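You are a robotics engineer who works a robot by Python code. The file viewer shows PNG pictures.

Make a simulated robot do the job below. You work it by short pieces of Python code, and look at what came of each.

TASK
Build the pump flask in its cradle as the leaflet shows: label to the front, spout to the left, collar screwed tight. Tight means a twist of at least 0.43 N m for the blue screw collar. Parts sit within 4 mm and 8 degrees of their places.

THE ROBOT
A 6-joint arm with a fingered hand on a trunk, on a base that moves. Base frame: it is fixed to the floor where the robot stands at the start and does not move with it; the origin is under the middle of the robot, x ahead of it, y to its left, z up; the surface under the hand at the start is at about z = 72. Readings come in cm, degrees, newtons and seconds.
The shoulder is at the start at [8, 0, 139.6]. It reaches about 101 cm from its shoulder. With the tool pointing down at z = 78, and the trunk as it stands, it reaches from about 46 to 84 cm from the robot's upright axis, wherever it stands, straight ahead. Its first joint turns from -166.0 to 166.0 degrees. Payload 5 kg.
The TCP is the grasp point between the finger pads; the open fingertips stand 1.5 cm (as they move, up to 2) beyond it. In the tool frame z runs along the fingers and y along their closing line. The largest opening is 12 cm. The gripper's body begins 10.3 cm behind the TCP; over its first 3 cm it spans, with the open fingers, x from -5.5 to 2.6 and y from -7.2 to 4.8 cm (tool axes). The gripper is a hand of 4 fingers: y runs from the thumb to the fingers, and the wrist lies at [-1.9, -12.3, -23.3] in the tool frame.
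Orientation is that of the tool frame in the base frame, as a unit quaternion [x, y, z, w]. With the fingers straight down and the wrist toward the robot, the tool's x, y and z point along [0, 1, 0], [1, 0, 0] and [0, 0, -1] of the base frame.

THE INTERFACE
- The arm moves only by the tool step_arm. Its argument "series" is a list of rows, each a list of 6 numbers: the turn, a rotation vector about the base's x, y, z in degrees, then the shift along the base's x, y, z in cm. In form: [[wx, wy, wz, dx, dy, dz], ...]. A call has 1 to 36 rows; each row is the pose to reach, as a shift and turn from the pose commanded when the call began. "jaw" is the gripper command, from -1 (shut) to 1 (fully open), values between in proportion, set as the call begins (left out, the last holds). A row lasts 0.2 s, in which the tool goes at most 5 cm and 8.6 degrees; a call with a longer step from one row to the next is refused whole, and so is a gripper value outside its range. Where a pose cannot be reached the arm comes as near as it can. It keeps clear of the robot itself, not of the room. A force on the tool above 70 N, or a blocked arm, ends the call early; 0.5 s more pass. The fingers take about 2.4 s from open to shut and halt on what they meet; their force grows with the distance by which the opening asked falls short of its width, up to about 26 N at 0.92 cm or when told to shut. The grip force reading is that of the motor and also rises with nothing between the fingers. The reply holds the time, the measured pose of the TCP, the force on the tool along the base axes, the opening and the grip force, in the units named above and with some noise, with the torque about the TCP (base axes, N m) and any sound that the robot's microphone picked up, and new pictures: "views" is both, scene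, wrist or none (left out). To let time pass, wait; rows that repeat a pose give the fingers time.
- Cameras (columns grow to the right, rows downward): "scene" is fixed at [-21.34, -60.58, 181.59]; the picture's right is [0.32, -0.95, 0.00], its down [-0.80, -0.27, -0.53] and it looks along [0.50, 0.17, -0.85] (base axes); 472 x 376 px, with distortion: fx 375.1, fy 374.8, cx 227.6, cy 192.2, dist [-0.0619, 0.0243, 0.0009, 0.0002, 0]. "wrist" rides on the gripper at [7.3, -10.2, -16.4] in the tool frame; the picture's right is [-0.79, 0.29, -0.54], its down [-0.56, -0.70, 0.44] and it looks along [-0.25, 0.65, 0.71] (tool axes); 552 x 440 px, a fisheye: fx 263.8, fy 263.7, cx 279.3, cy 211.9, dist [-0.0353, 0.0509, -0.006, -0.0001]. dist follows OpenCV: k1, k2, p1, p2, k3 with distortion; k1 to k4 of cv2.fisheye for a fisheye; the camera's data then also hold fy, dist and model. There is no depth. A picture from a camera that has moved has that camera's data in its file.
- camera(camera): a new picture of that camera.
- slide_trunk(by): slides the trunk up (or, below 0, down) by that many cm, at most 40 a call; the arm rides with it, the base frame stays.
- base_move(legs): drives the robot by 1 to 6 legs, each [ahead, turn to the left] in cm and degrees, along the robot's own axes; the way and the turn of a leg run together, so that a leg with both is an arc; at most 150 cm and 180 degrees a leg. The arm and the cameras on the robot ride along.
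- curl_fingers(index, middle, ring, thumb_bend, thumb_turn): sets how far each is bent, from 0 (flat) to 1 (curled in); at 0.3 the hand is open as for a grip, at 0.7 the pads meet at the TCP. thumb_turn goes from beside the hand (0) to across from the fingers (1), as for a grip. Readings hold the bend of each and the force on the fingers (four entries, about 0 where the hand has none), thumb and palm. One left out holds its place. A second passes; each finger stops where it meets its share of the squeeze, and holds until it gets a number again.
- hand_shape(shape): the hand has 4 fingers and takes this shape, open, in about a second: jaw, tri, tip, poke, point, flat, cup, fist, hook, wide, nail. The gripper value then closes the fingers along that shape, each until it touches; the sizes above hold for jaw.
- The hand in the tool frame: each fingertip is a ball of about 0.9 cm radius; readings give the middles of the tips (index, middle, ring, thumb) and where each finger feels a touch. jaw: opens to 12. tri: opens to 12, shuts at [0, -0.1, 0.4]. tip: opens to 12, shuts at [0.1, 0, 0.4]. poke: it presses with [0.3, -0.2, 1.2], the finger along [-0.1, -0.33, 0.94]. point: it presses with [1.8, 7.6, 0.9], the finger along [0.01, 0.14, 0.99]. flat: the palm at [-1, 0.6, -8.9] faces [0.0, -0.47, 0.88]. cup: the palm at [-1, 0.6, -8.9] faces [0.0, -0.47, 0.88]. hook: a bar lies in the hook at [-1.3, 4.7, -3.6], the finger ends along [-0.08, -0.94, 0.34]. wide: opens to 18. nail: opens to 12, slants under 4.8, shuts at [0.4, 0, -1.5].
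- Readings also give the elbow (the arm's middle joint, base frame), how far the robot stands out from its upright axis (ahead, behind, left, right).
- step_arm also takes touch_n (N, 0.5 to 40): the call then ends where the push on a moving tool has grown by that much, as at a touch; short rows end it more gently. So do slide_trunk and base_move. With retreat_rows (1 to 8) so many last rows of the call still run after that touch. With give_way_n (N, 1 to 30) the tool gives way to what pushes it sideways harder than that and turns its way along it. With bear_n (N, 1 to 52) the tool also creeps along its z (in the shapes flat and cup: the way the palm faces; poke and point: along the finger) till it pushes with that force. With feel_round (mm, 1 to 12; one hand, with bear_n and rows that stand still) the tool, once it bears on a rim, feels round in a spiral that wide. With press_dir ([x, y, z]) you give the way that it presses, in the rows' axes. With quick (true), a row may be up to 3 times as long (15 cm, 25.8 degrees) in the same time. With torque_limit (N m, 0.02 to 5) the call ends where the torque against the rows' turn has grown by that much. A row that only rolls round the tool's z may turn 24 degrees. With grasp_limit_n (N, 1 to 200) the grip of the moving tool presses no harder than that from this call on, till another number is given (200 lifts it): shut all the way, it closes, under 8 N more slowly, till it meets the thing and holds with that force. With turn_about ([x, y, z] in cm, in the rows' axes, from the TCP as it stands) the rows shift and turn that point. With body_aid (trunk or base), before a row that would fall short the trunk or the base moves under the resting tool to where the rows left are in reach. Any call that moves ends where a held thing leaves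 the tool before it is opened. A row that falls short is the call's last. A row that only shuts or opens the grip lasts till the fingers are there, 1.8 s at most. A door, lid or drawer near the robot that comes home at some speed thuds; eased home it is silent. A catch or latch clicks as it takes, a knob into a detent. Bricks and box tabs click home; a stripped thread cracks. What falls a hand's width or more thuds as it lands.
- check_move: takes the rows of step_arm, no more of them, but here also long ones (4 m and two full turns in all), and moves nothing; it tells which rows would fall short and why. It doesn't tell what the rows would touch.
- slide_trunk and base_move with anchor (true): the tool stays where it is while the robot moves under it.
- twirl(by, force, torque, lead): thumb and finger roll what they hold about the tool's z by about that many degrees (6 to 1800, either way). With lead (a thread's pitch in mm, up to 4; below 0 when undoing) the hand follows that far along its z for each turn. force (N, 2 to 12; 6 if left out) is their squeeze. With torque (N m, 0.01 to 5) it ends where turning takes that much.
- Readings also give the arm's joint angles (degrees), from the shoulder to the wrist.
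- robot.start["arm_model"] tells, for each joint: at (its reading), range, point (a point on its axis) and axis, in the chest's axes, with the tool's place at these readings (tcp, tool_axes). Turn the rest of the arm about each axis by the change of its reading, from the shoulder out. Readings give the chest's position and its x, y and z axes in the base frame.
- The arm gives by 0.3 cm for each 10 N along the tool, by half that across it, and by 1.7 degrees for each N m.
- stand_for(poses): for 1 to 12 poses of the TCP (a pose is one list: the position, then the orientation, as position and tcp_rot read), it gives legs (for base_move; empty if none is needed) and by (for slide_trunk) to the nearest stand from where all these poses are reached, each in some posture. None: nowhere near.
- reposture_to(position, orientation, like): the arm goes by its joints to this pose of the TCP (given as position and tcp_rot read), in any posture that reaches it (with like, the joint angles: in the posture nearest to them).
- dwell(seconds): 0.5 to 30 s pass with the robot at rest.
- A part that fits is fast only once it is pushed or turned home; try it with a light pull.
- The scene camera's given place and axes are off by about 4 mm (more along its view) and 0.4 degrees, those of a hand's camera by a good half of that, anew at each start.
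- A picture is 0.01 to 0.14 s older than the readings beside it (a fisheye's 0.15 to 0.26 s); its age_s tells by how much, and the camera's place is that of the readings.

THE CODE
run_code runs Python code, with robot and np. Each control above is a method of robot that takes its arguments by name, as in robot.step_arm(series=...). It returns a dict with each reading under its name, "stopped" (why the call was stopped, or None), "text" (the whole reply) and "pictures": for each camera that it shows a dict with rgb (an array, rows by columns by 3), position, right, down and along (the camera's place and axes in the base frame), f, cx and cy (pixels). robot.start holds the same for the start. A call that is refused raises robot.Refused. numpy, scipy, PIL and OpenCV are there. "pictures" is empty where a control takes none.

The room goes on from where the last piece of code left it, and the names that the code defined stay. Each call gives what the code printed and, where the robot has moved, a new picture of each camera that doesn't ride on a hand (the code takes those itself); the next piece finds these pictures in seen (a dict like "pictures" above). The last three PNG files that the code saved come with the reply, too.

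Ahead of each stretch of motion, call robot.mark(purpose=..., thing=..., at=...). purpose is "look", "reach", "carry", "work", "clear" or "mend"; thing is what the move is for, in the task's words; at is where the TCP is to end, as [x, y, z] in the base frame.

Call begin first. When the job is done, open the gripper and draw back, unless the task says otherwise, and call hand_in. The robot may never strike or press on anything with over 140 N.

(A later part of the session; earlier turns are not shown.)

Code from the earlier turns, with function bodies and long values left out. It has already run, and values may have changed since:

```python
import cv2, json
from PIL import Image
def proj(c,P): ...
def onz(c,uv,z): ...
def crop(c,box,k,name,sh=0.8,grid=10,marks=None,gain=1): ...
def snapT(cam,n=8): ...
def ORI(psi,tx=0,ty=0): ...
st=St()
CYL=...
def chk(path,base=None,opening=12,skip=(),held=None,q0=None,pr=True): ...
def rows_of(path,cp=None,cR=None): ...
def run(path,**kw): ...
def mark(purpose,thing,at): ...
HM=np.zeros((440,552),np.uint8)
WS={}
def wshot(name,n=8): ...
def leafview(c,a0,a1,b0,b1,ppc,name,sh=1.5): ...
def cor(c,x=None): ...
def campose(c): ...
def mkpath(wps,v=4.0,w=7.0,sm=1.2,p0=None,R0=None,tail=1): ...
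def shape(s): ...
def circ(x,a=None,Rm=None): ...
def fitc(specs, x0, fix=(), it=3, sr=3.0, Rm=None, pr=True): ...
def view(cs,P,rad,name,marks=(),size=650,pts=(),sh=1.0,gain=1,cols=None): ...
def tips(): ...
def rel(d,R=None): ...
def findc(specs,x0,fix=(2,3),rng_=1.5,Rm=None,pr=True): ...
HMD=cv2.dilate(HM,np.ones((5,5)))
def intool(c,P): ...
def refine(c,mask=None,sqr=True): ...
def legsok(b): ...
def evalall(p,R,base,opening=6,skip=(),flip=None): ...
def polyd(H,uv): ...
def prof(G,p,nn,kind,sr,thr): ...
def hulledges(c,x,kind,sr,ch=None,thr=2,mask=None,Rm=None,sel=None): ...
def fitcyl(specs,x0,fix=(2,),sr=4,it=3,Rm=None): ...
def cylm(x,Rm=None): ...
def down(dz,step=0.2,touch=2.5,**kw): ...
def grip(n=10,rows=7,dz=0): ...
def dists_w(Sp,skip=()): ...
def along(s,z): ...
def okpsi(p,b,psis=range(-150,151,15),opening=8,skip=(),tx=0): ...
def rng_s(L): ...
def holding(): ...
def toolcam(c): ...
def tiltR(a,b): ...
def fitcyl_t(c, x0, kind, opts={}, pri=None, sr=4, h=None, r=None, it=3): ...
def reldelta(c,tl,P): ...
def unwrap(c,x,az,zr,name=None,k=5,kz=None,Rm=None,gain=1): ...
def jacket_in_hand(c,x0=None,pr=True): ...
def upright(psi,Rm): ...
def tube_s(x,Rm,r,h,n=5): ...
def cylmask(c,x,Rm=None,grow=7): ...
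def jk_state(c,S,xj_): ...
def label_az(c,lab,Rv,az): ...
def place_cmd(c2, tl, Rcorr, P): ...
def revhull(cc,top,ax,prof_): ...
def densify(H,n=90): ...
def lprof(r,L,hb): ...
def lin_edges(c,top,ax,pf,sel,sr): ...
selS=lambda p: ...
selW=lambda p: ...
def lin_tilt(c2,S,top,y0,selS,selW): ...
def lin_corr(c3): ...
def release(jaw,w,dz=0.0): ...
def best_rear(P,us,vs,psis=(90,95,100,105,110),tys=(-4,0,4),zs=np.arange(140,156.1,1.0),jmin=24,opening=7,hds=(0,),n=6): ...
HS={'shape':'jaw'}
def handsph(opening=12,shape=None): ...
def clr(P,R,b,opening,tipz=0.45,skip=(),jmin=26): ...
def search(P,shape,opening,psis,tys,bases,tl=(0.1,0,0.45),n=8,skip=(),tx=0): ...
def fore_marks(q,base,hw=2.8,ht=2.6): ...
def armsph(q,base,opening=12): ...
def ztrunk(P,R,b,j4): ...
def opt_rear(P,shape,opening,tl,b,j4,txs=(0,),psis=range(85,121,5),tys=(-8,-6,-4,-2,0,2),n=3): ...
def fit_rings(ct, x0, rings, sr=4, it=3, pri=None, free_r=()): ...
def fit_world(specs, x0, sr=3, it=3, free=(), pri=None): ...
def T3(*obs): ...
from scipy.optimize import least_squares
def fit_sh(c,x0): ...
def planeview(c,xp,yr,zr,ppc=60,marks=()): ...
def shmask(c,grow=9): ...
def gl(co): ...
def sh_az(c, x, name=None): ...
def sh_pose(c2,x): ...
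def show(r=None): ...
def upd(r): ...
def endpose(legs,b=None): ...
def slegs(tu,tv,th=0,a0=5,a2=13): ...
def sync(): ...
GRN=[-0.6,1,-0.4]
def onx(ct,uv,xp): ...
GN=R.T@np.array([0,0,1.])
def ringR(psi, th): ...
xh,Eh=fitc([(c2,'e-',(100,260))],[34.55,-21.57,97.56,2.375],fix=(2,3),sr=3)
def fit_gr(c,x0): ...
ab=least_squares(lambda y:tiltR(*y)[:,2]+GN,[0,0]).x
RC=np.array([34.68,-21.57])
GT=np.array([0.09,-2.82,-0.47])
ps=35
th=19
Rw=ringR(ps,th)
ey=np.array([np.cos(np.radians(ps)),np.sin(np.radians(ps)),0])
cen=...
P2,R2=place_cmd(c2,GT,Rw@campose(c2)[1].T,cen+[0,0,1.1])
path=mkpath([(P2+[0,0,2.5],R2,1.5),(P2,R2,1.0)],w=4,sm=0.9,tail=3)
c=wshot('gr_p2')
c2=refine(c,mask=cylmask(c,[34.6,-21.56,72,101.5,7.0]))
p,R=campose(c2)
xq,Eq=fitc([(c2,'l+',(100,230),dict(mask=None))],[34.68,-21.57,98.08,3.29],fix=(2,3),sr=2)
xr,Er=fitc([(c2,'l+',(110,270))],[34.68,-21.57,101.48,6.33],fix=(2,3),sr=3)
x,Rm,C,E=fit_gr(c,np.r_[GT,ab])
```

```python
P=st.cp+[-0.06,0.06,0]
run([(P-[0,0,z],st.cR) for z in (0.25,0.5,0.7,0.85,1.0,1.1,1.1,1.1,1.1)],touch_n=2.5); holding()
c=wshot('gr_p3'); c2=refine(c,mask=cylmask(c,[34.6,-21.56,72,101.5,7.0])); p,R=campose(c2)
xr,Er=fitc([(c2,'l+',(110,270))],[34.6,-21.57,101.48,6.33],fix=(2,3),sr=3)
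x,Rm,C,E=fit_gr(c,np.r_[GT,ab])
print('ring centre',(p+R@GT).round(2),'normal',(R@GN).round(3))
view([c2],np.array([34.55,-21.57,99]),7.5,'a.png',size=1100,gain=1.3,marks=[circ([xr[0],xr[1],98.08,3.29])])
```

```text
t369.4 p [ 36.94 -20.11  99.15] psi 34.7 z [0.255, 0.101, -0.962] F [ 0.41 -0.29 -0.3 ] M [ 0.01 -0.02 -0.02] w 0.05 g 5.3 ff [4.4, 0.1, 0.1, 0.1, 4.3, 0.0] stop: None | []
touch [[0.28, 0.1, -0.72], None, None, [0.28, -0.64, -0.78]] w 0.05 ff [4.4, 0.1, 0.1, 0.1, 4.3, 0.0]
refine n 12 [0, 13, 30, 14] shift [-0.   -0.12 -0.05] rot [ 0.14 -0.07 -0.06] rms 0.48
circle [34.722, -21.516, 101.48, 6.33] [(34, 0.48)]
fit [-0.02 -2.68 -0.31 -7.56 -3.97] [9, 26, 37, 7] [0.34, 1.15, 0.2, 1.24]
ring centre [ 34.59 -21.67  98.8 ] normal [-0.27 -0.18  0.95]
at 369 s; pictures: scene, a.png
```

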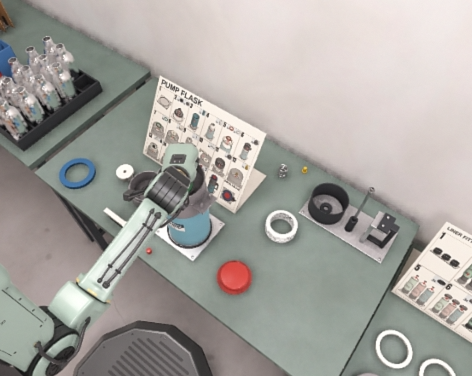

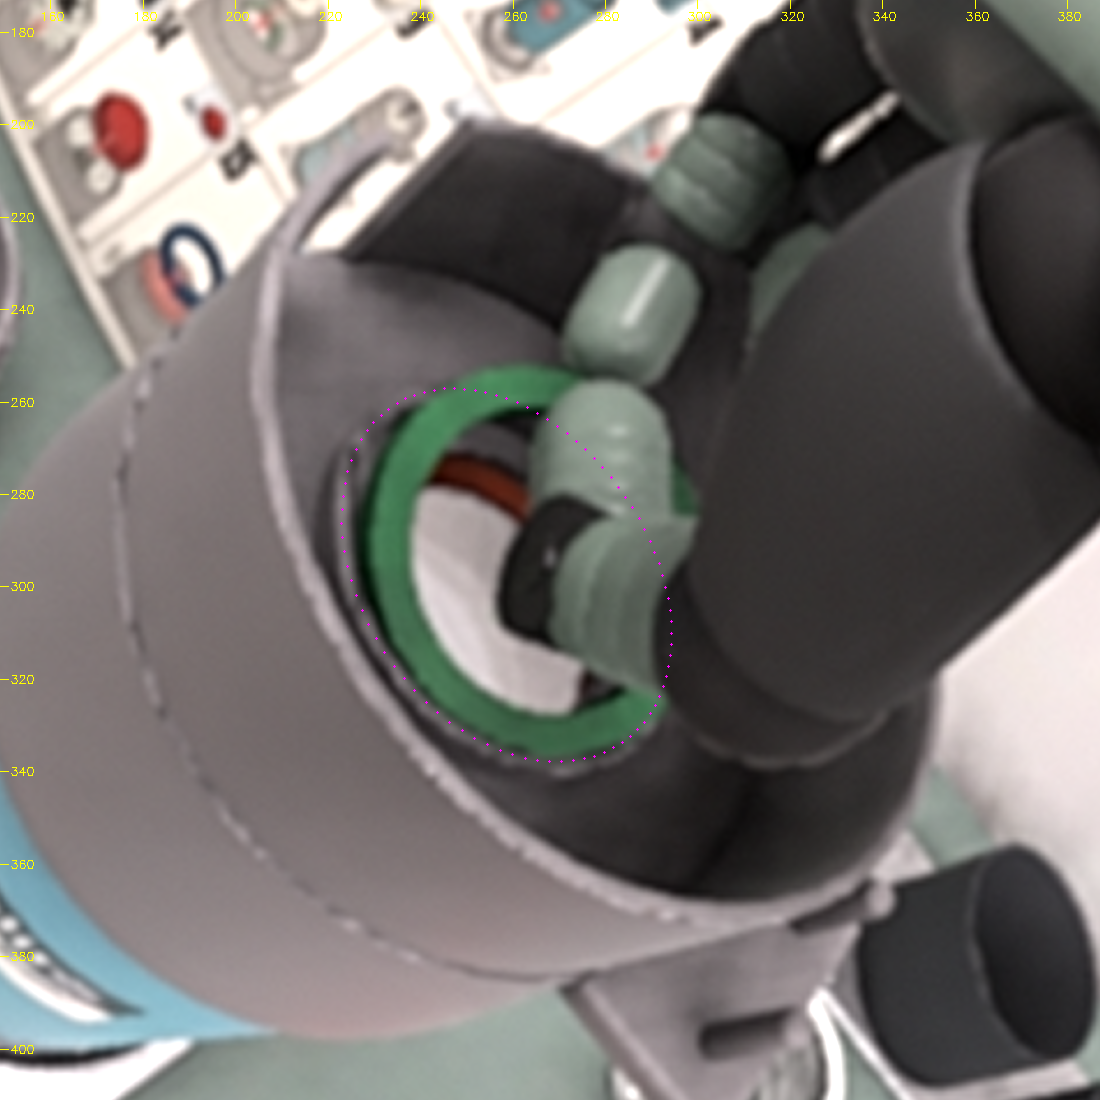

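```python
P=st.cp.copy()
run([(P-ey*0.05-[0,0,0.12],st.cR),(P-ey*0.10-[0,0,0.24],st.cR),(P-ey*0.12-[0,0,0.32],st.cR),(P-ey*0.12-[0,0,0.32],st.cR)],touch_n=2.5); holding()
c0=wshot('gr_p4')
mark('clear','green O-ring',st.cp+[0,0,6])
run([rel([0,0,0])]*3,jaw=-0.76); tips()
c=wshot('gr_r')
view([c0,c],np.array([34.55,-21.57,99]),6,'a.png',size=700,gain=1.3)
```

```text
t370.4 p [ 36.94 -20.08  98.86] psi 34.6 z [0.255, 0.103, -0.961] F [0.45 0.88 2.5 ] M [ 0.05 -0.07  0.  ] w 0.04 g 5.0 ff [7.6, 0.0, 0.0, 0.1, 3.9, 0.0] stop: None | []
touch [[0.31, 0.1, -0.81], None, None, [0.2, -0.53, -0.69]] w 0.04 ff [7.6, 0.0, 0.0, 0.1, 3.9, 0.0]
t372.5 p [ 36.8  -20.1   98.76] psi 34.6 z [0.258, 0.104, -0.961] F [-2.01 -1.91  2.1 ] M [ 0.05 -0.11  0.05] w 1.61 g 0.0 ff [3.4, 0.0, 0.0, 0.1, 0.0, 0.1] stop: None | []
tips tool [[0.41, 1.77, -1.43], [-1.2, -0.46, -5.67], [-3.29, -0.88, -6.68], [0.29, -1.65, -1.75]]
tips world [[37.61, -18.99, 100.62], [35.64, -21.99, 104.17], [36.21, -24.06, 105.15], [34.89, -21.0, 100.0]]
at 373 s; pictures: scene, a.png
```

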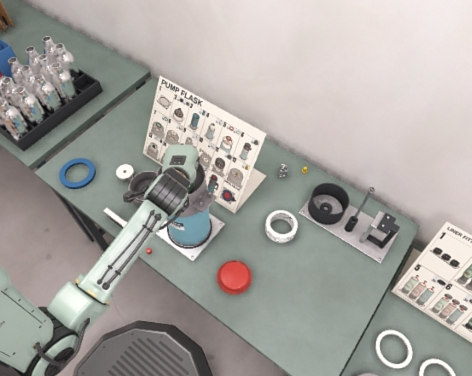

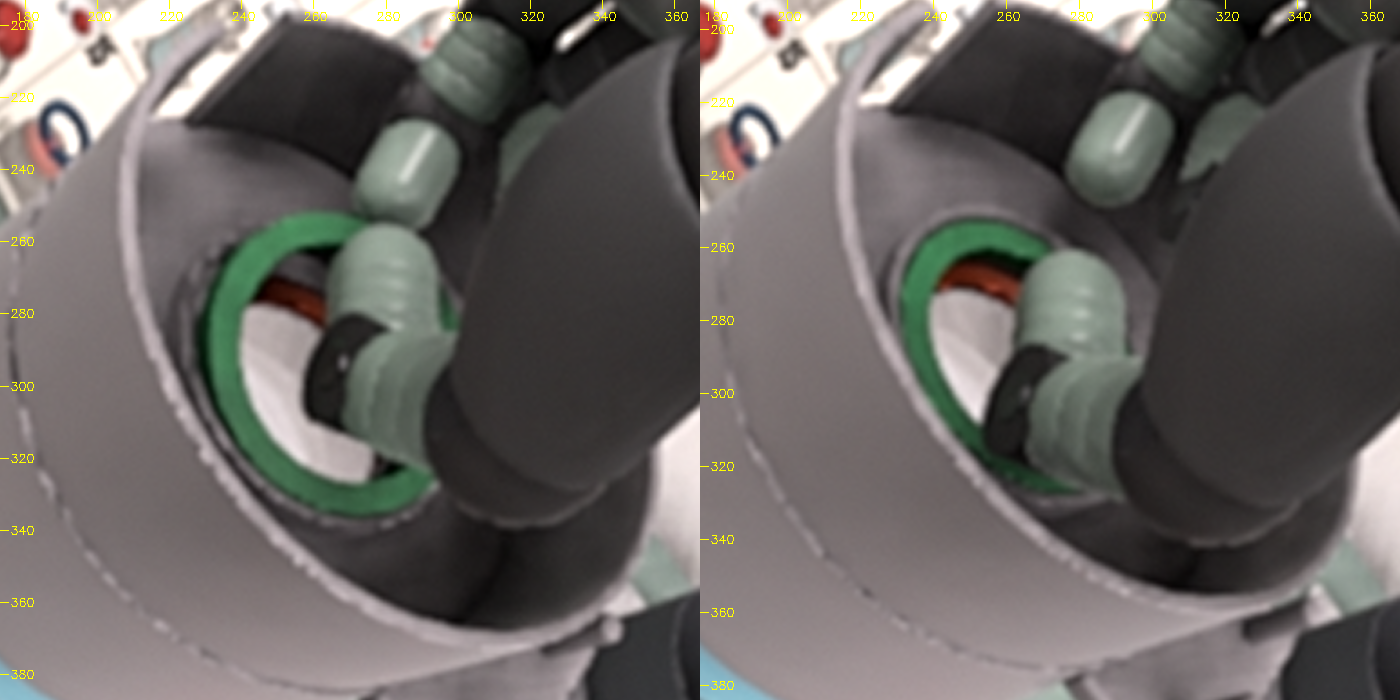

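```python
path=mkpath([(st.cp-ey*0.5+[0,0,0.6],st.cR,0.6),(st.cp-ey*1.0+[0,0,4],ORI(30,-10,-2),2),(np.array([36,-17,106.5]),ORI(18,-4,0),2.5)],sm=0.7,w=5,tail=3)
chk(path,opening=1.6)
run(path); sync()
c=wshot('gr_done'); c2=refine(c,mask=cylmask(c,[34.6,-21.56,72,101.5,7.0])); s=snapT('scene',16)
xr,Er=fitc([(c2,'l+',(110,270))],[34.6,-21.57,101.48,6.33],fix=(2,3),sr=3)
xg,Eg=fitc([(c2,'e-',(0,360),dict(ch=GRN,mask=HM))],[34.6,-21.57,98.0,3.1],fix=(3,),sr=3)
view([c2,s],np.array([34.55,-21.57,99]),7.5,'a.png',size=700,gain=1.2,marks=[circ([xr[0],xr[1],98.0,3.1],np.arange(0,360,12))])
```

```text
rows 11 bad [] col 3.2 maxdq 8.8 qend [-16.  -4.   0. 125.   1. -80.  -2.] 
   [(('hand', 'flask'), (-1.3, 0)), (('hand', 'bracket'), (3.1, 0)), (('arm', 'flask'), (14.6, 0)), (('arm', 'bracket'), (16.6, 0)), (('hand', 'leaflet'), (20.4, 0))]
t374.9 p [ 35.72 -17.09 106.81] psi 17.9 z [0.066, 0.024, -0.997] F [0.   0.63 0.2 ] M [ 0.02  0.02 -0.04] w 1.44 g 0.0 ff [0.0, 0.0, 0.1, 0.1, 0.1, 0.0] stop: None | []
refine n 77 [1, 6, 30, 30] shift [ 0.04  0.06 -0.06] rot [ 0.16 -0.05 -0.02] rms 0.6
circle [34.587, -21.49, 101.48, 6.33] [(36, 0.12)]
circle [34.75, -21.634, 97.611, 3.1] [(34, 0.01)]
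at 375 s; pictures: scene, a.png
```

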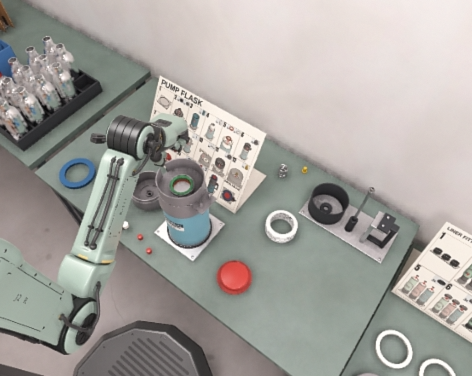

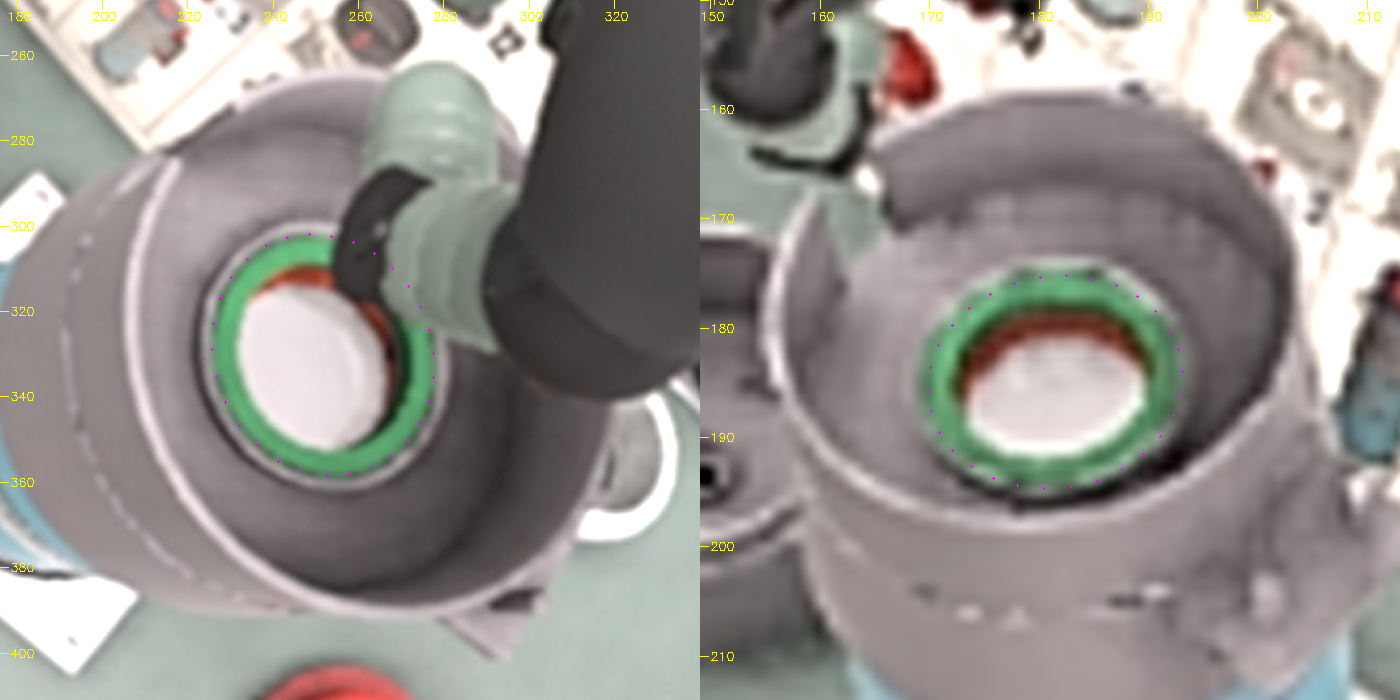

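```python
def seen_in(Pq,k=12):
    L=[]
    for n,c in WS.items():
        cc=cor(c); uv=proj(cc,Pq)
        if 20<uv[0]<530 and 15<uv[1]<425 and np.hypot(uv[0]-279,uv[1]-212)<275 and not HMD[int(uv[1]),int(uv[0])]:
            d=cc['position']-Pq; L.append((round(np.linalg.norm(d)),n,round(np.degrees(np.arcsin(d[2]/np.linalg.norm(d)))),round(np.degrees(np.arctan2(d[1],d[0])))))
    return sorted(L)[:k]
Pq=np.array([36,9,75.]); print(seen_in(Pq,20))
view([WS[n] for n in ['plate_done','pad_set','jk_p3','gr_0']],Pq,6,'a.png',size=550,gain=0.9)
o=[leafview(WS['L0'],0.0,0.36,0.28,0.62,70,None),leafview(WS['L1'],0.33,0.68,0.28,0.62,70,None)]
Image.fromarray(np.vstack([x_[:,:min(y.shape[1] for y in o)] for x_ in o])).save('b.png')
```

```text
[(33, 'pad_p2', 28, -118), (33, 'pad_set', 27, -118), (35, 'pad_p', 32, -117), (36, 'pad_done', 35, -118), (40, 'w1', 70, 96), (42, 'wr_p3', 56, -117), (43, 'wr_p2', 57, -117), (46, 'ln_p4', 54, -119), (47, 'ln_p3', 55, -119), (48, 'ln_p2', 55, -118), (48, 'wr_p', 60, -118), (49, 'gr_0', 73, -132), (49, 'or_done', 53, -117), (49, 'or_p3', 53, -117), (49, 'or_p4', 53, -117), (49, 'wr_done', 61, -117), (50, 'gr_p3', 47, -117), (50, 'gr_p4', 47, -117), (50, 'gr_r', 47, -117), (50, 'or_p2', 54, -117)]
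at 375 s; pictures: a.png, b.png
```

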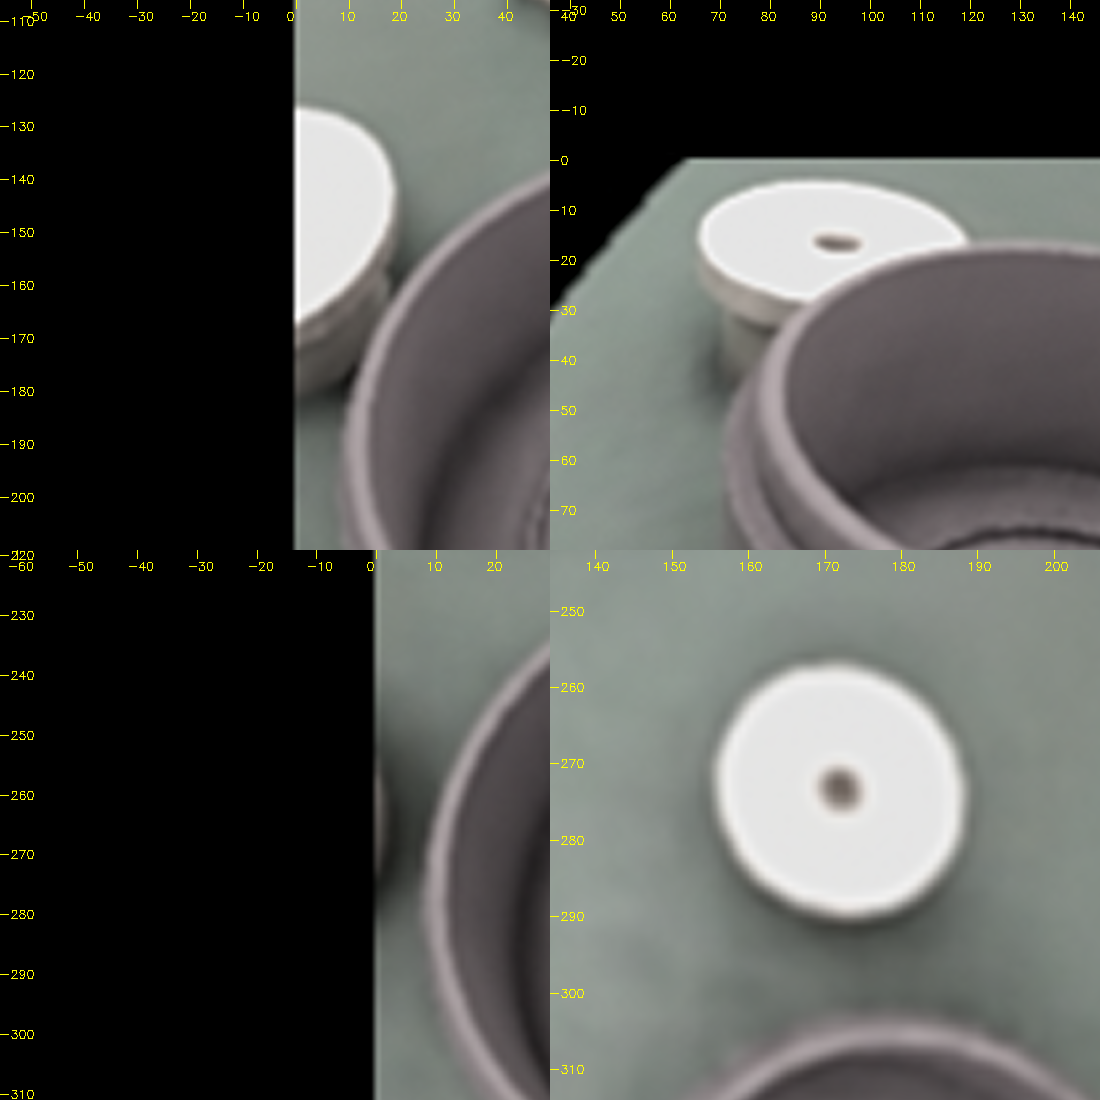

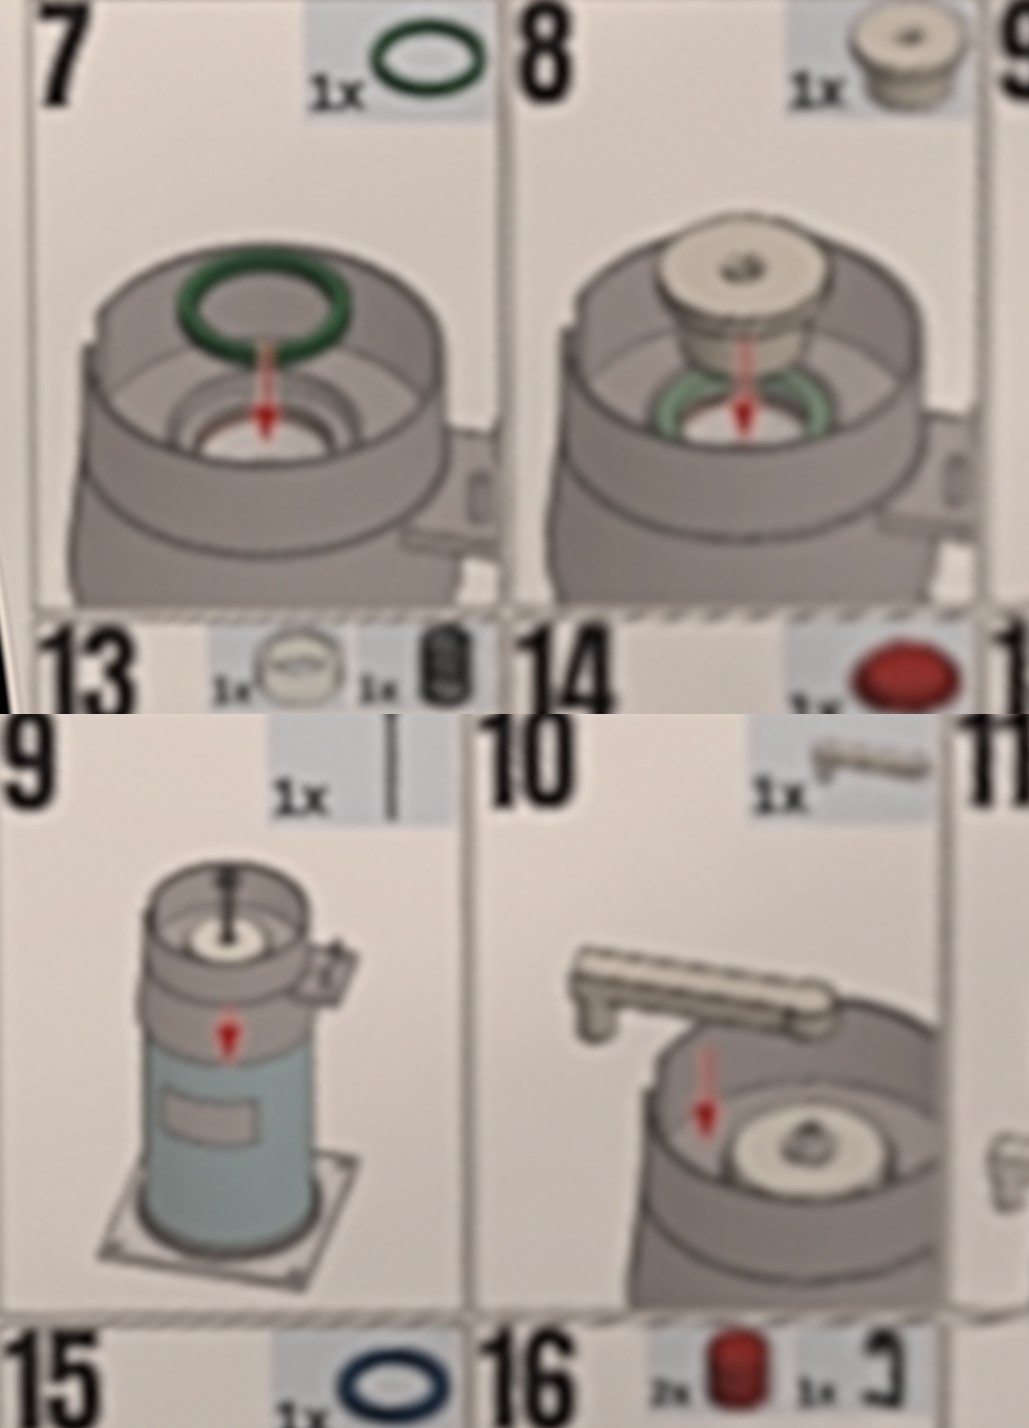

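```python
cs_=[WS[n] for n in ['gr_0','w1','or_p','gr_p','pad_set','gr_done']]+[s]
P0=onz(cor(WS['gr_0']),np.array([172.,273.5]),75.7); print(P0)
specs=[(cs_[0],'e-',(0,360)),(cs_[1],'e-',(0,360)),(cs_[2],'e-',(0,360)),(cs_[3],'e-',(0,360)),(cs_[4],'e-',(0,220))]
xs,Es=fitc(specs,[P0[0],P0[1],75.7,3.0],sr=5); xs,Es=fitc(specs,xs,sr=2)
mk=[circ(xs),circ([xs[0],xs[1],xs[2]-0.6,xs[3]],np.arange(0,360,10)),circ([xs[0],xs[1],72,2.2],np.arange(0,360,10)),circ([xs[0],xs[1],xs[2],0.45],np.arange(0,360,30))]
view([WS['pad_set'],WS['w1'],WS['gr_p'],WS['gr_1']],np.r_[xs[:2],74.5],5,'a.png',size=600,gain=1,marks=mk)
```

```text
[36.32  9.76 75.7 ]
circle [36.459, 9.8, 75.54, 3.053] [(90, 0.38), (42, 1.45), (90, 0.11), (90, 1.12), (55, 0.23)]
circle [36.461, 9.805, 75.536, 3.053] [(90, 0.38), (22, 0.63), (90, 0.12), (72, 0.99), (55, 0.24)]
at 375 s; pictures: a.png
```

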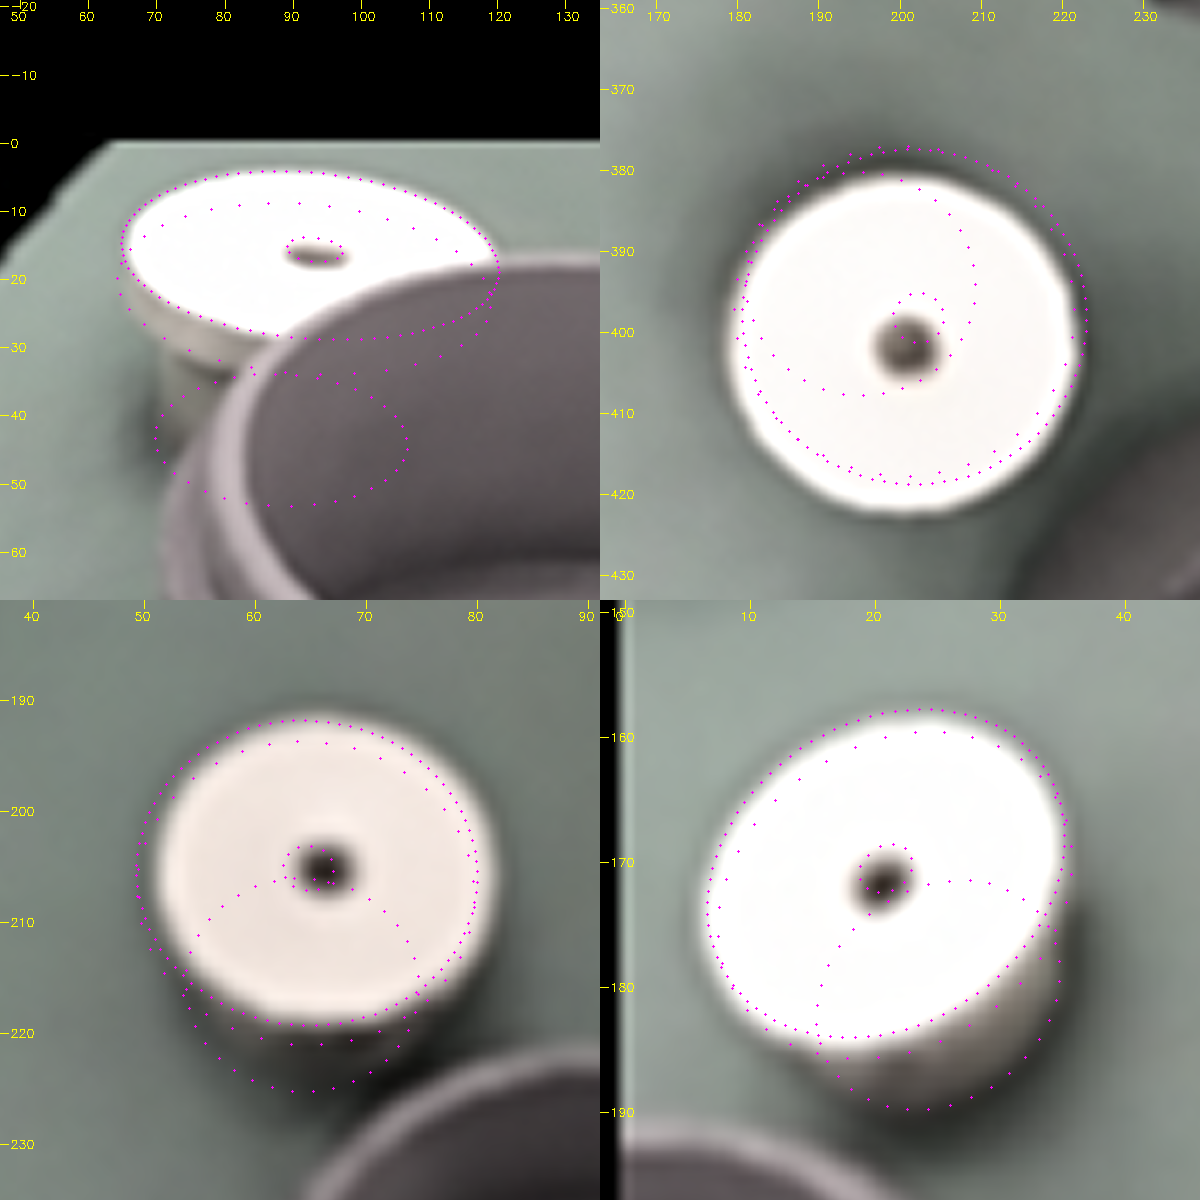

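```python
ct=cor(toolcam(WS['or_up']))
img=crop(ct,(235,150,375,350),6,None,gain=1.2,grid=10)
def drawS(img,ct,S,x0,y0,k,col=(255,0,255)):
    for xx,yy,zz,rr in S:
        uv=proj(ct,np.array([xx,yy,zz])); rad=rr/np.linalg.norm(np.array([xx,yy,zz])-ct['position'])*264
        cv2.circle(img,(int((uv[0]-x0)*k),int((uv[1]-y0)*k)),int(rad*k),col,1)
drawS(img,ct,[[1.17,3.53,0.39,0.9],[-1.17,3.6,0.5,0.9],[-0.06,-3.9,0.45,1.0]],235,150,6)
Image.fromarray(img).save('a.png')
for nm,uv,xp in [('index DIP',(283,212),1.15),('index PIP',(303,186),1.1),('mid DIP',(304,220),-1.2),('mid PIP',(328,201),-1.2)]:
    print(nm,onx(ct,uv,xp).round(2))
```

```text
index DIP [1.15 5.02 0.02]
index PIP [ 1.1   7.01 -2.1 ]
mid DIP [-1.2   5.97  0.25]
mid PIP [-1.2   6.33 -3.06]
at 375 s; pictures: a.png
```

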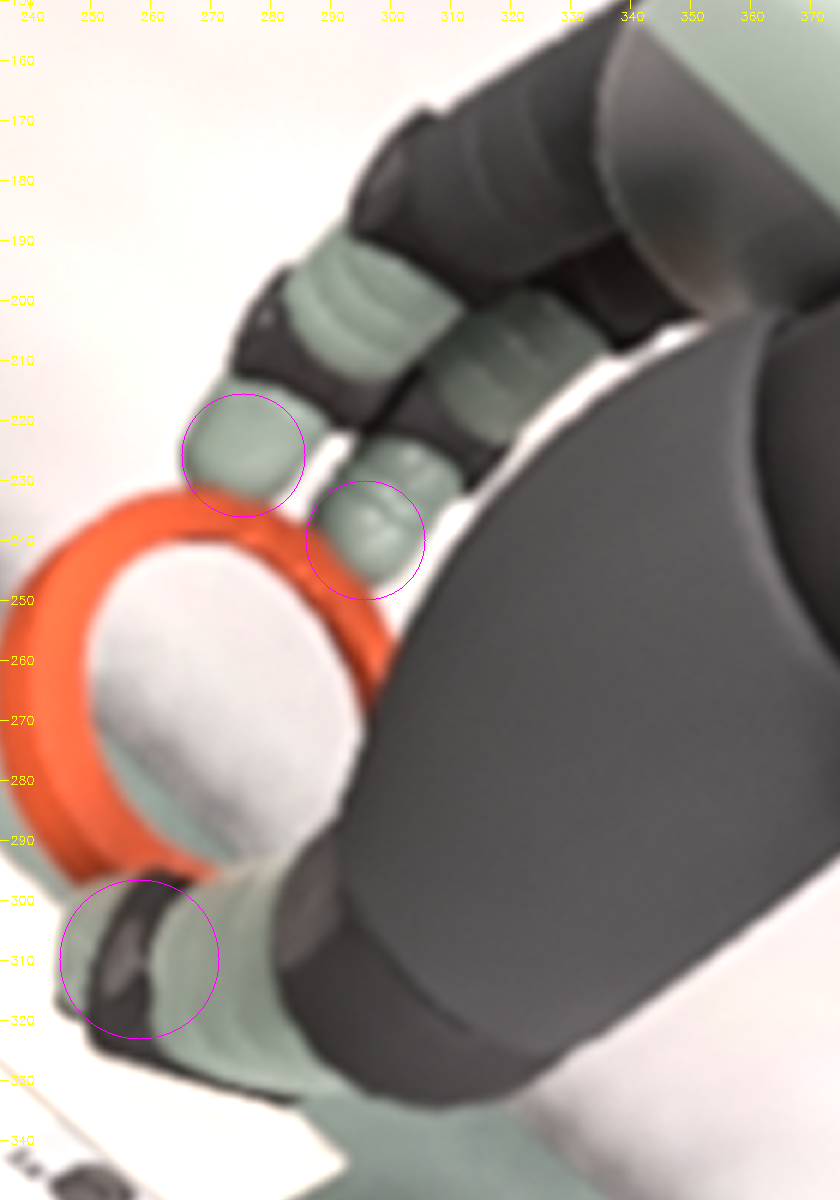

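```python
cH=[WS[n] for n in ['gr_0','or_p','pad_set','plate_done','gr_done','sh_p']]
P0=onz(cor(WS['or_p']),np.array([119.5,210.]),80); print(P0)
xh,Eh=fitc([(k,'l+',(0,360)) for k in cH[:2]+cH[4:]]+[(cH[2],'l+',(0,360))],[P0[0],P0[1],80,6.0],sr=6,it=4)
xh,Eh=fitc([(k,'l+',(0,360)) for k in cH[:2]+cH[4:]]+[(cH[2],'l+',(0,360))],xh,sr=2)
view([cH[0],cH[1],cH[2],cH[3]],np.r_[xh[:2],77],10,'a.png',size=650,gain=1.3,marks=[circ(xh),circ([xh[0],xh[1],72,6.6],np.arange(0,360,8))])
```

```text
[35.   -3.42 80.  ]
circle [35.846, -2.196, 78.503, 5.734] [(90, 0.25), (90, 0.12), (90, 0.75), (90, 0.13), (90, 0.31)]
circle [35.847, -2.196, 78.503, 5.733] [(90, 0.25), (90, 0.12), (88, 0.75), (90, 0.13), (89, 0.25)]
at 375 s; pictures: a.png
```

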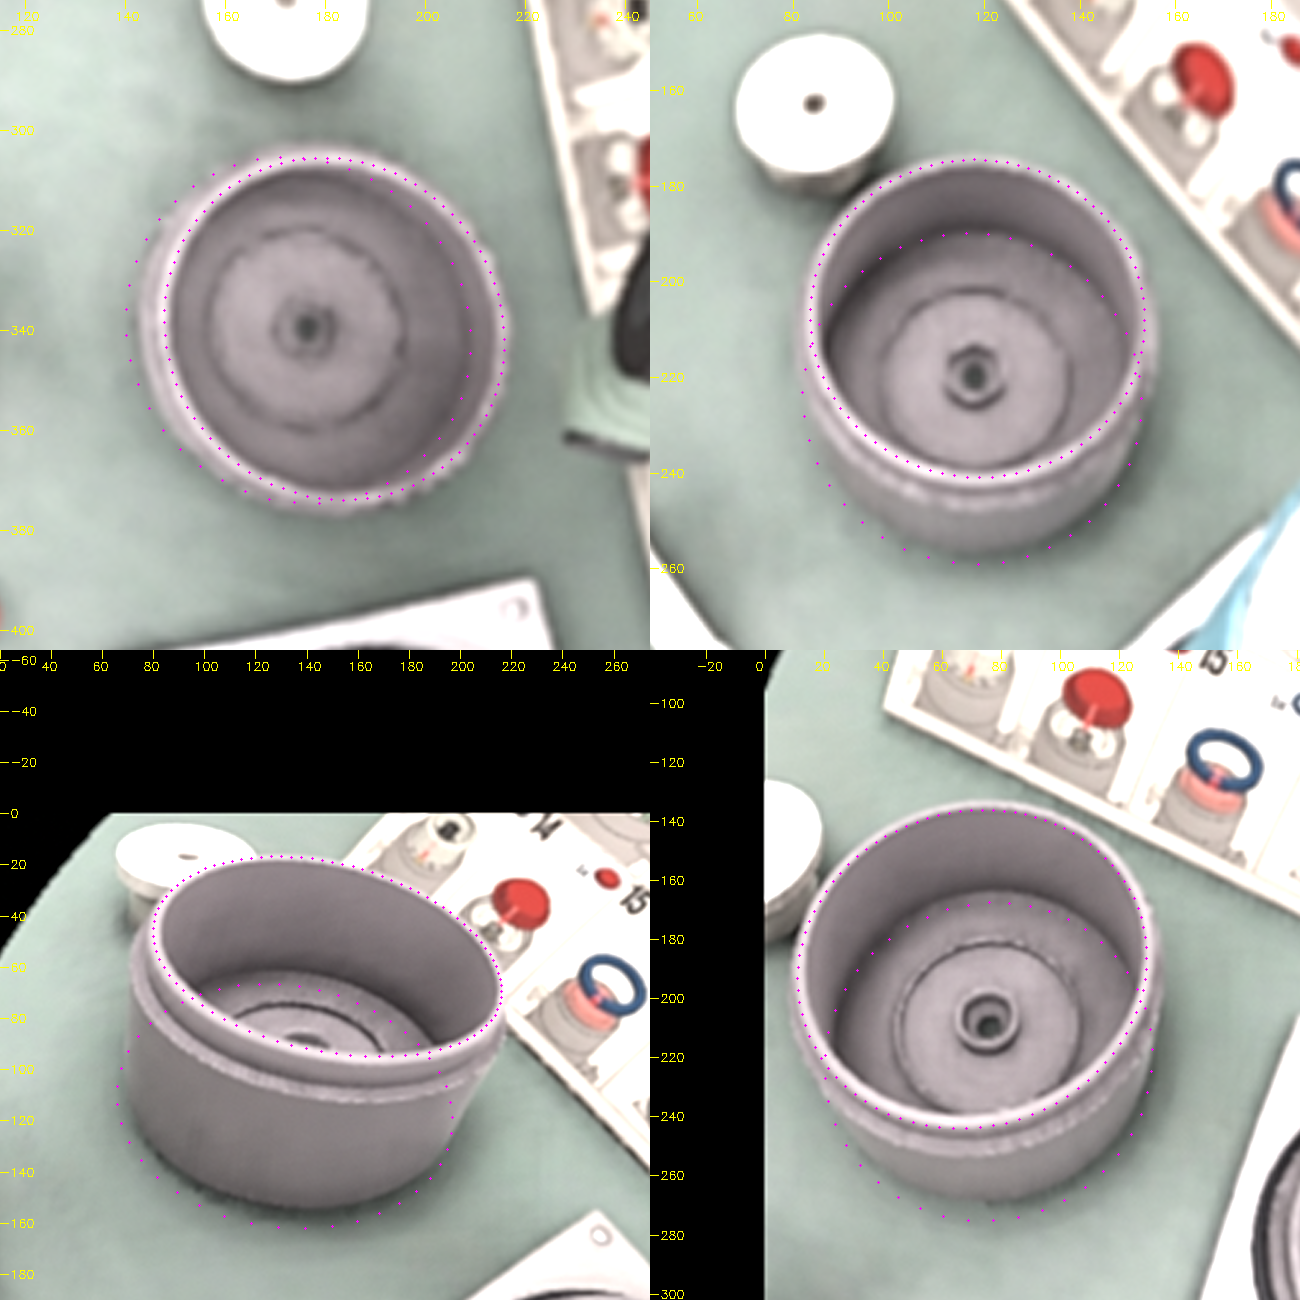

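```python
CYL['head']=[35.85,-2.2,6.4,78.5]; CYL['stopper']=[36.45,9.7,3.05,75.55]; CYL['flask']=[34.6,-21.55,6.9,101.5]
HS['shape']='tri'
for zt in (155.8,153,151):
  for ps in (10,25,40):
    print(zt,ps,evalall(np.array([36.45,9.7,75.7]),ORI(ps,-1.5),np.r_[st.base[:3],zt],7.6,skip=('stopper',))[:1],evalall(np.array([34.6,-21.5,99.3]),ORI(ps,-1.5),np.r_[st.base[:3],zt],7.6,skip=('flask',))[:1])
```

```text
155.8 10 [] [{'q': array([-12., -10.,   0., 118.,  -2., -70.,   2.]), 'arm': 21.4, 'ak': 'bracket', 'hand': 4.1, 'hk': 'bracket', 'col': 4.2, 'jm': 29}]
155.8 25 [{'q': array([-46.,  28.,   0.,  26., -37., -22.,  52.]), 'arm': 13.0, 'ak': 'flask', 'hand': 2.5, 'hk': 'head', 'col': 7.2, 'jm': 24}] [{'q': array([ -6.,  -8.,   0., 117.,  12., -72., -19.]), 'arm': 20.4, 'ak': 'bracket', 'hand': 3.4, 'hk': 'bracket', 'col': 5.4, 'jm': 30}]
155.8 40 [{'q': array([-42.,  27.,   0.,  28.,  -5., -17.,   7.]), 'arm': 10.1, 'ak': 'flask', 'hand': 1.5, 'hk': 'head', 'col': 7.3, 'jm': 26}] [{'q': array([ -1.,  -5.,   0., 114.,  23., -78., -37.]), 'arm': 19.6, 'ak': 'bracket', 'hand': 2.2, 'hk': 'bracket', 'col': 5.7, 'jm': 33}]
153 10 [{'q': array([-50.,  25.,   0.,  38., -40., -38.,  67.]), 'arm': 15.3, 'ak': 'flask', 'hand': 1.9, 'hk': 'head', 'col': 7.0, 'jm': 36}] [{'q': array([-12.,  -9.,   0., 122.,  -1., -75.,   2.]), 'arm': 21.4, 'ak': 'bracket', 'hand': 4.1, 'hk': 'bracket', 'col': 5.0, 'jm': 25}]
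153 25 [{'q': array([-46.,  22.,   0.,  43., -26., -31.,  40.]), 'arm': 12.7, 'ak': 'flask', 'hand': 2.5, 'hk': 'head', 'col': 7.0, 'jm': 41}] [{'q': array([ -6.,  -7.,   0., 121.,  12., -77., -18.]), 'arm': 20.4, 'ak': 'bracket', 'hand': 3.4, 'hk': 'bracket', 'col': 5.6, 'jm': 26}]
153 40 [{'q': array([-42.,  21.,   0.,  44.,  -3., -27.,   5.]), 'arm': 10.0, 'ak': 'flask', 'hand': 1.5, 'hk': 'head', 'col': 7.1, 'jm': 42}] [{'q': array([ -1.,  -4.,   0., 118.,  23., -83., -35.]), 'arm': 19.6, 'ak': 'bracket', 'hand': 2.2, 'hk': 'bracket', 'col': 5.8, 'jm': 29}]
151 10 [{'q': array([-50.,  22.,   0.,  46., -36., -43.,  61.]), 'arm': 15.1, 'ak': 'flask', 'hand': 1.9, 'hk': 'head', 'col': 6.9, 'jm': 44}] [{'q': array([-12.,  -8.,   0., 125.,  -1., -79.,   2.]), 'arm': 21.4, 'ak': 'bracket', 'hand': 4.1, 'hk': 'bracket', 'col': 5.5, 'jm': 22}]
151 25 [{'q': array([-46.,  19.,   0.,  51., -23., -36.,  36.]), 'arm': 12.6, 'ak': 'flask', 'hand': 2.5, 'hk': 'head', 'col': 6.9, 'jm': 49}] [{'q': array([ -6.,  -6.,   0., 124.,  12., -81., -17.]), 'arm': 20.4, 'ak': 'bracket', 'hand': 3.4, 'hk': 'bracket', 'col': 5.6, 'jm': 23}]
151 40 [{'q': array([-42.,  19.,   0.,  51.,  -3., -32.,   4.]), 'arm': 9.9, 'ak': 'flask', 'hand': 1.5, 'hk': 'head', 'col': 6.9, 'jm': 49}] [{'q': array([ -1.,  -3.,   0., 121.,  23., -86., -34.]), 'arm': 19.5, 'ak': 'bracket', 'hand': 2.2, 'hk': 'bracket', 'col': 5.8, 'jm': 26}]
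at 375 s; pictures: none, as the robot has not moved
```

```python
mark('reach','stopper',[36.45,9.7,75.8])
shape('tri'); HS['shape']='tri'; sync()
Rg=ORI(25,-1.5)
path=mkpath([(np.array([36,-4,104]),ORI(20,-2),3.5),(np.array([36.4,8,90]),Rg,3.5),(np.array([36.45,9.7,79.5]),Rg,2.5)],tail=3)
e=chk(path,opening=12); assert not e['bad'] and e['worst'][0][1][0]>0.9
run(path,jaw=0.3); tips()
c=wshot('st_h')
xs,Es=findc([(c,'e-',(0,360),dict(mask=HM))],[36.45,9.7,75.54,3.04])
view([c],np.r_[xs[:2],75],6,'a.png',size=800,marks=[circ(xs),circ([xs[0],xs[1],72,2.2],np.arange(0,360,10)),circ([xs[0],xs[1],74.95,3.04],np.arange(0,360,10))])
```

```text
t375.8 p [ 35.71 -17.09 106.79] psi 17.9 z [0.066, 0.024, -0.997] F [ 0.41  0.34 -0.1 ] M [-0.01  0.04 -0.01] w 11.52 g 0.0 ff [0.0, 0.0, 0.0, 0.0, 0.0, 0.0] stop: None | []
[[0.94, 6.86, 0.4], [-1.22, 6.34, 0.49], [-3.29, -0.88, -6.68], [0.05, -6.79, 0.28]] [0.3, 0.34, 0.95, 0.32, 0.96]
rows 20 bad [] col 5.8 maxdq 7.0 qend [-46.  20.   0.  47. -24. -33.  38.] 
   [(('hand', 'flask'), (3.0, 2)), (('hand', 'head'), (3.3, 19)), (('hand', 'stopper'), (4.2, 16)), (('hand', 'leaflet'), (5.9, 16)), (('hand', 'table'), (6.0, 16))]
t380.0 p [36.63  9.74 79.21] psi 25.0 z [0.024, 0.009, -1.0] F [ 0.25 -0.44  0.4 ] M [0.01 0.   0.02] w 7.85 g 0.1 ff [0.0, 0.0, 0.0, 0.0, 0.1, 0.0] stop: None | []
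tips tool [[1.14, 4.76, 0.49], [-1.07, 4.75, 0.49], [-3.2, -0.9, -6.51], [-0.05, -4.86, 0.42]]
tips world [[40.42, 12.78, 78.88], [41.34, 10.78, 78.88], [36.96, 6.4, 85.74], [32.2, 7.64, 78.7]]
circle [36.536, 9.803, 75.54, 3.04] [(65, 0.23)]
at 380 s; pictures: scene, a.png
```

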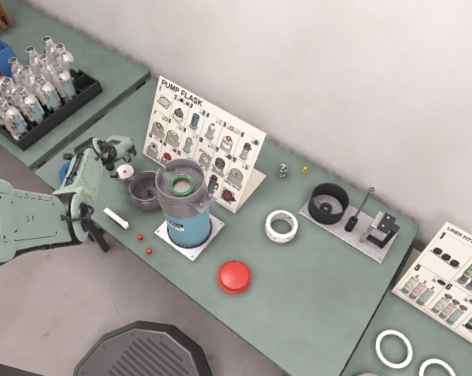

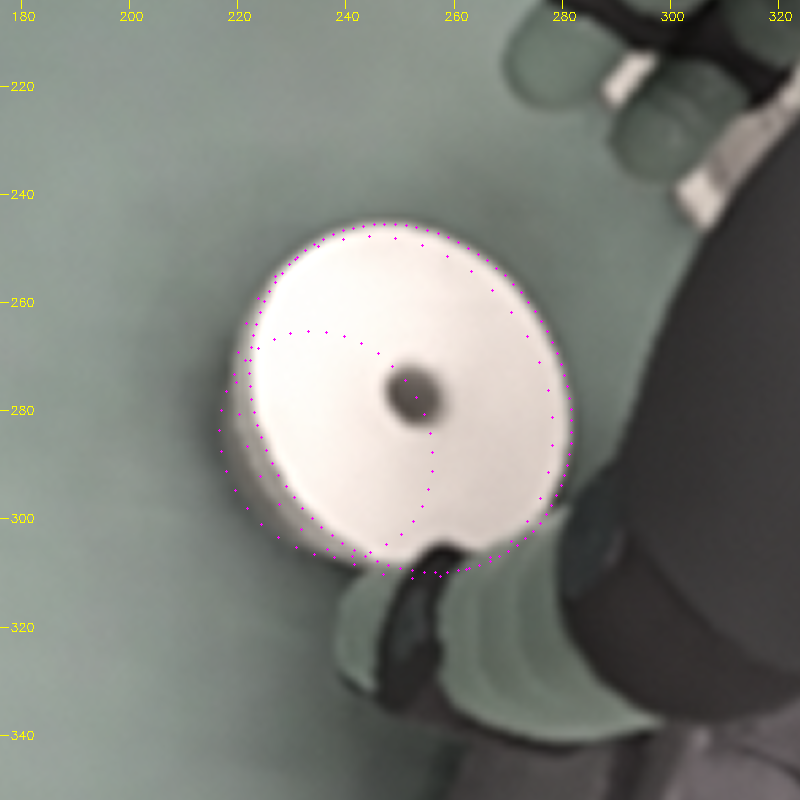

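```python
d=reldelta(c,[-0.05,0,0.45],[xs[0],xs[1],75.27]); print(d)
path=mkpath([(st.cp+d,st.cR,1.2)],sm=0.8,tail=2); print(robot.check_move(series=rows_of(path))['text'][:60])
run(path); tips()
grip(7,rows=6)
c=wshot('st_c')
xs2,Es=fitc([(c,'e-',(0,360),dict(mask=HM))],xs,fix=(2,3)); ST=intool(c,xs2); SN=campose(c)[1].T@np.array([0,0,1.]); print(ST.round(2),SN.round(3))
view([c],np.r_[xs[:2],75],6,'a.png',size=800,marks=[circ(xs2)])
```

```text
[-0.01  0.11 -3.57]
every row is in reach
fingertips at the last pose, as now be
t381.7 p [36.45  9.8  75.63] psi 25.0 z [0.024, 0.011, -1.0] F [ 0.09 -0.6   0.2 ] M [ 0.04 -0.02  0.  ] w 7.85 g 0.0 ff [0.1, 0.0, 0.0, 0.0, 0.0, 0.0] stop: None | []
tips tool [[1.14, 4.76, 0.49], [-1.07, 4.75, 0.49], [-3.2, -0.9, -6.51], [-0.05, -4.86, 0.42]]
tips world [[40.37, 12.89, 75.22], [41.29, 10.89, 75.22], [36.91, 6.5, 82.07], [32.15, 7.75, 75.04]]
t384.2 p [36.44  9.77 75.62] psi 25.1 z [0.022, 0.01, -1.0] F [ 0.03  0.22 -0.2 ] M [0.03 0.04 0.  ] w 5.15 g 6.5 ff [3.1, 4.1, 0.0, 0.0, 6.9, 0.0] stop: None | []
tips tool [[1.11, 3.27, 0.47], [-1.23, 3.47, 0.46], [-3.14, -0.7, -7.51], [0.05, -3.91, 0.46]]
tips world [[39.01, 12.2, 75.18], [40.18, 10.17, 75.2], [37.04, 6.59, 83.07], [32.95, 8.2, 75.02]]
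touch [[0.82, 2.64, 0.53], [-0.85, 2.67, 0.45], None, [0.12, -3.13, 0.39]] meanF [-0.1, -0.16, 0.3]
circle [36.369, 9.721, 75.54, 3.04] [(42, 0.26)]
[-0.03 -0.24 -0.02] [-0.    0.02 -1.  ]
at 384 s; pictures: scene, a.png
```

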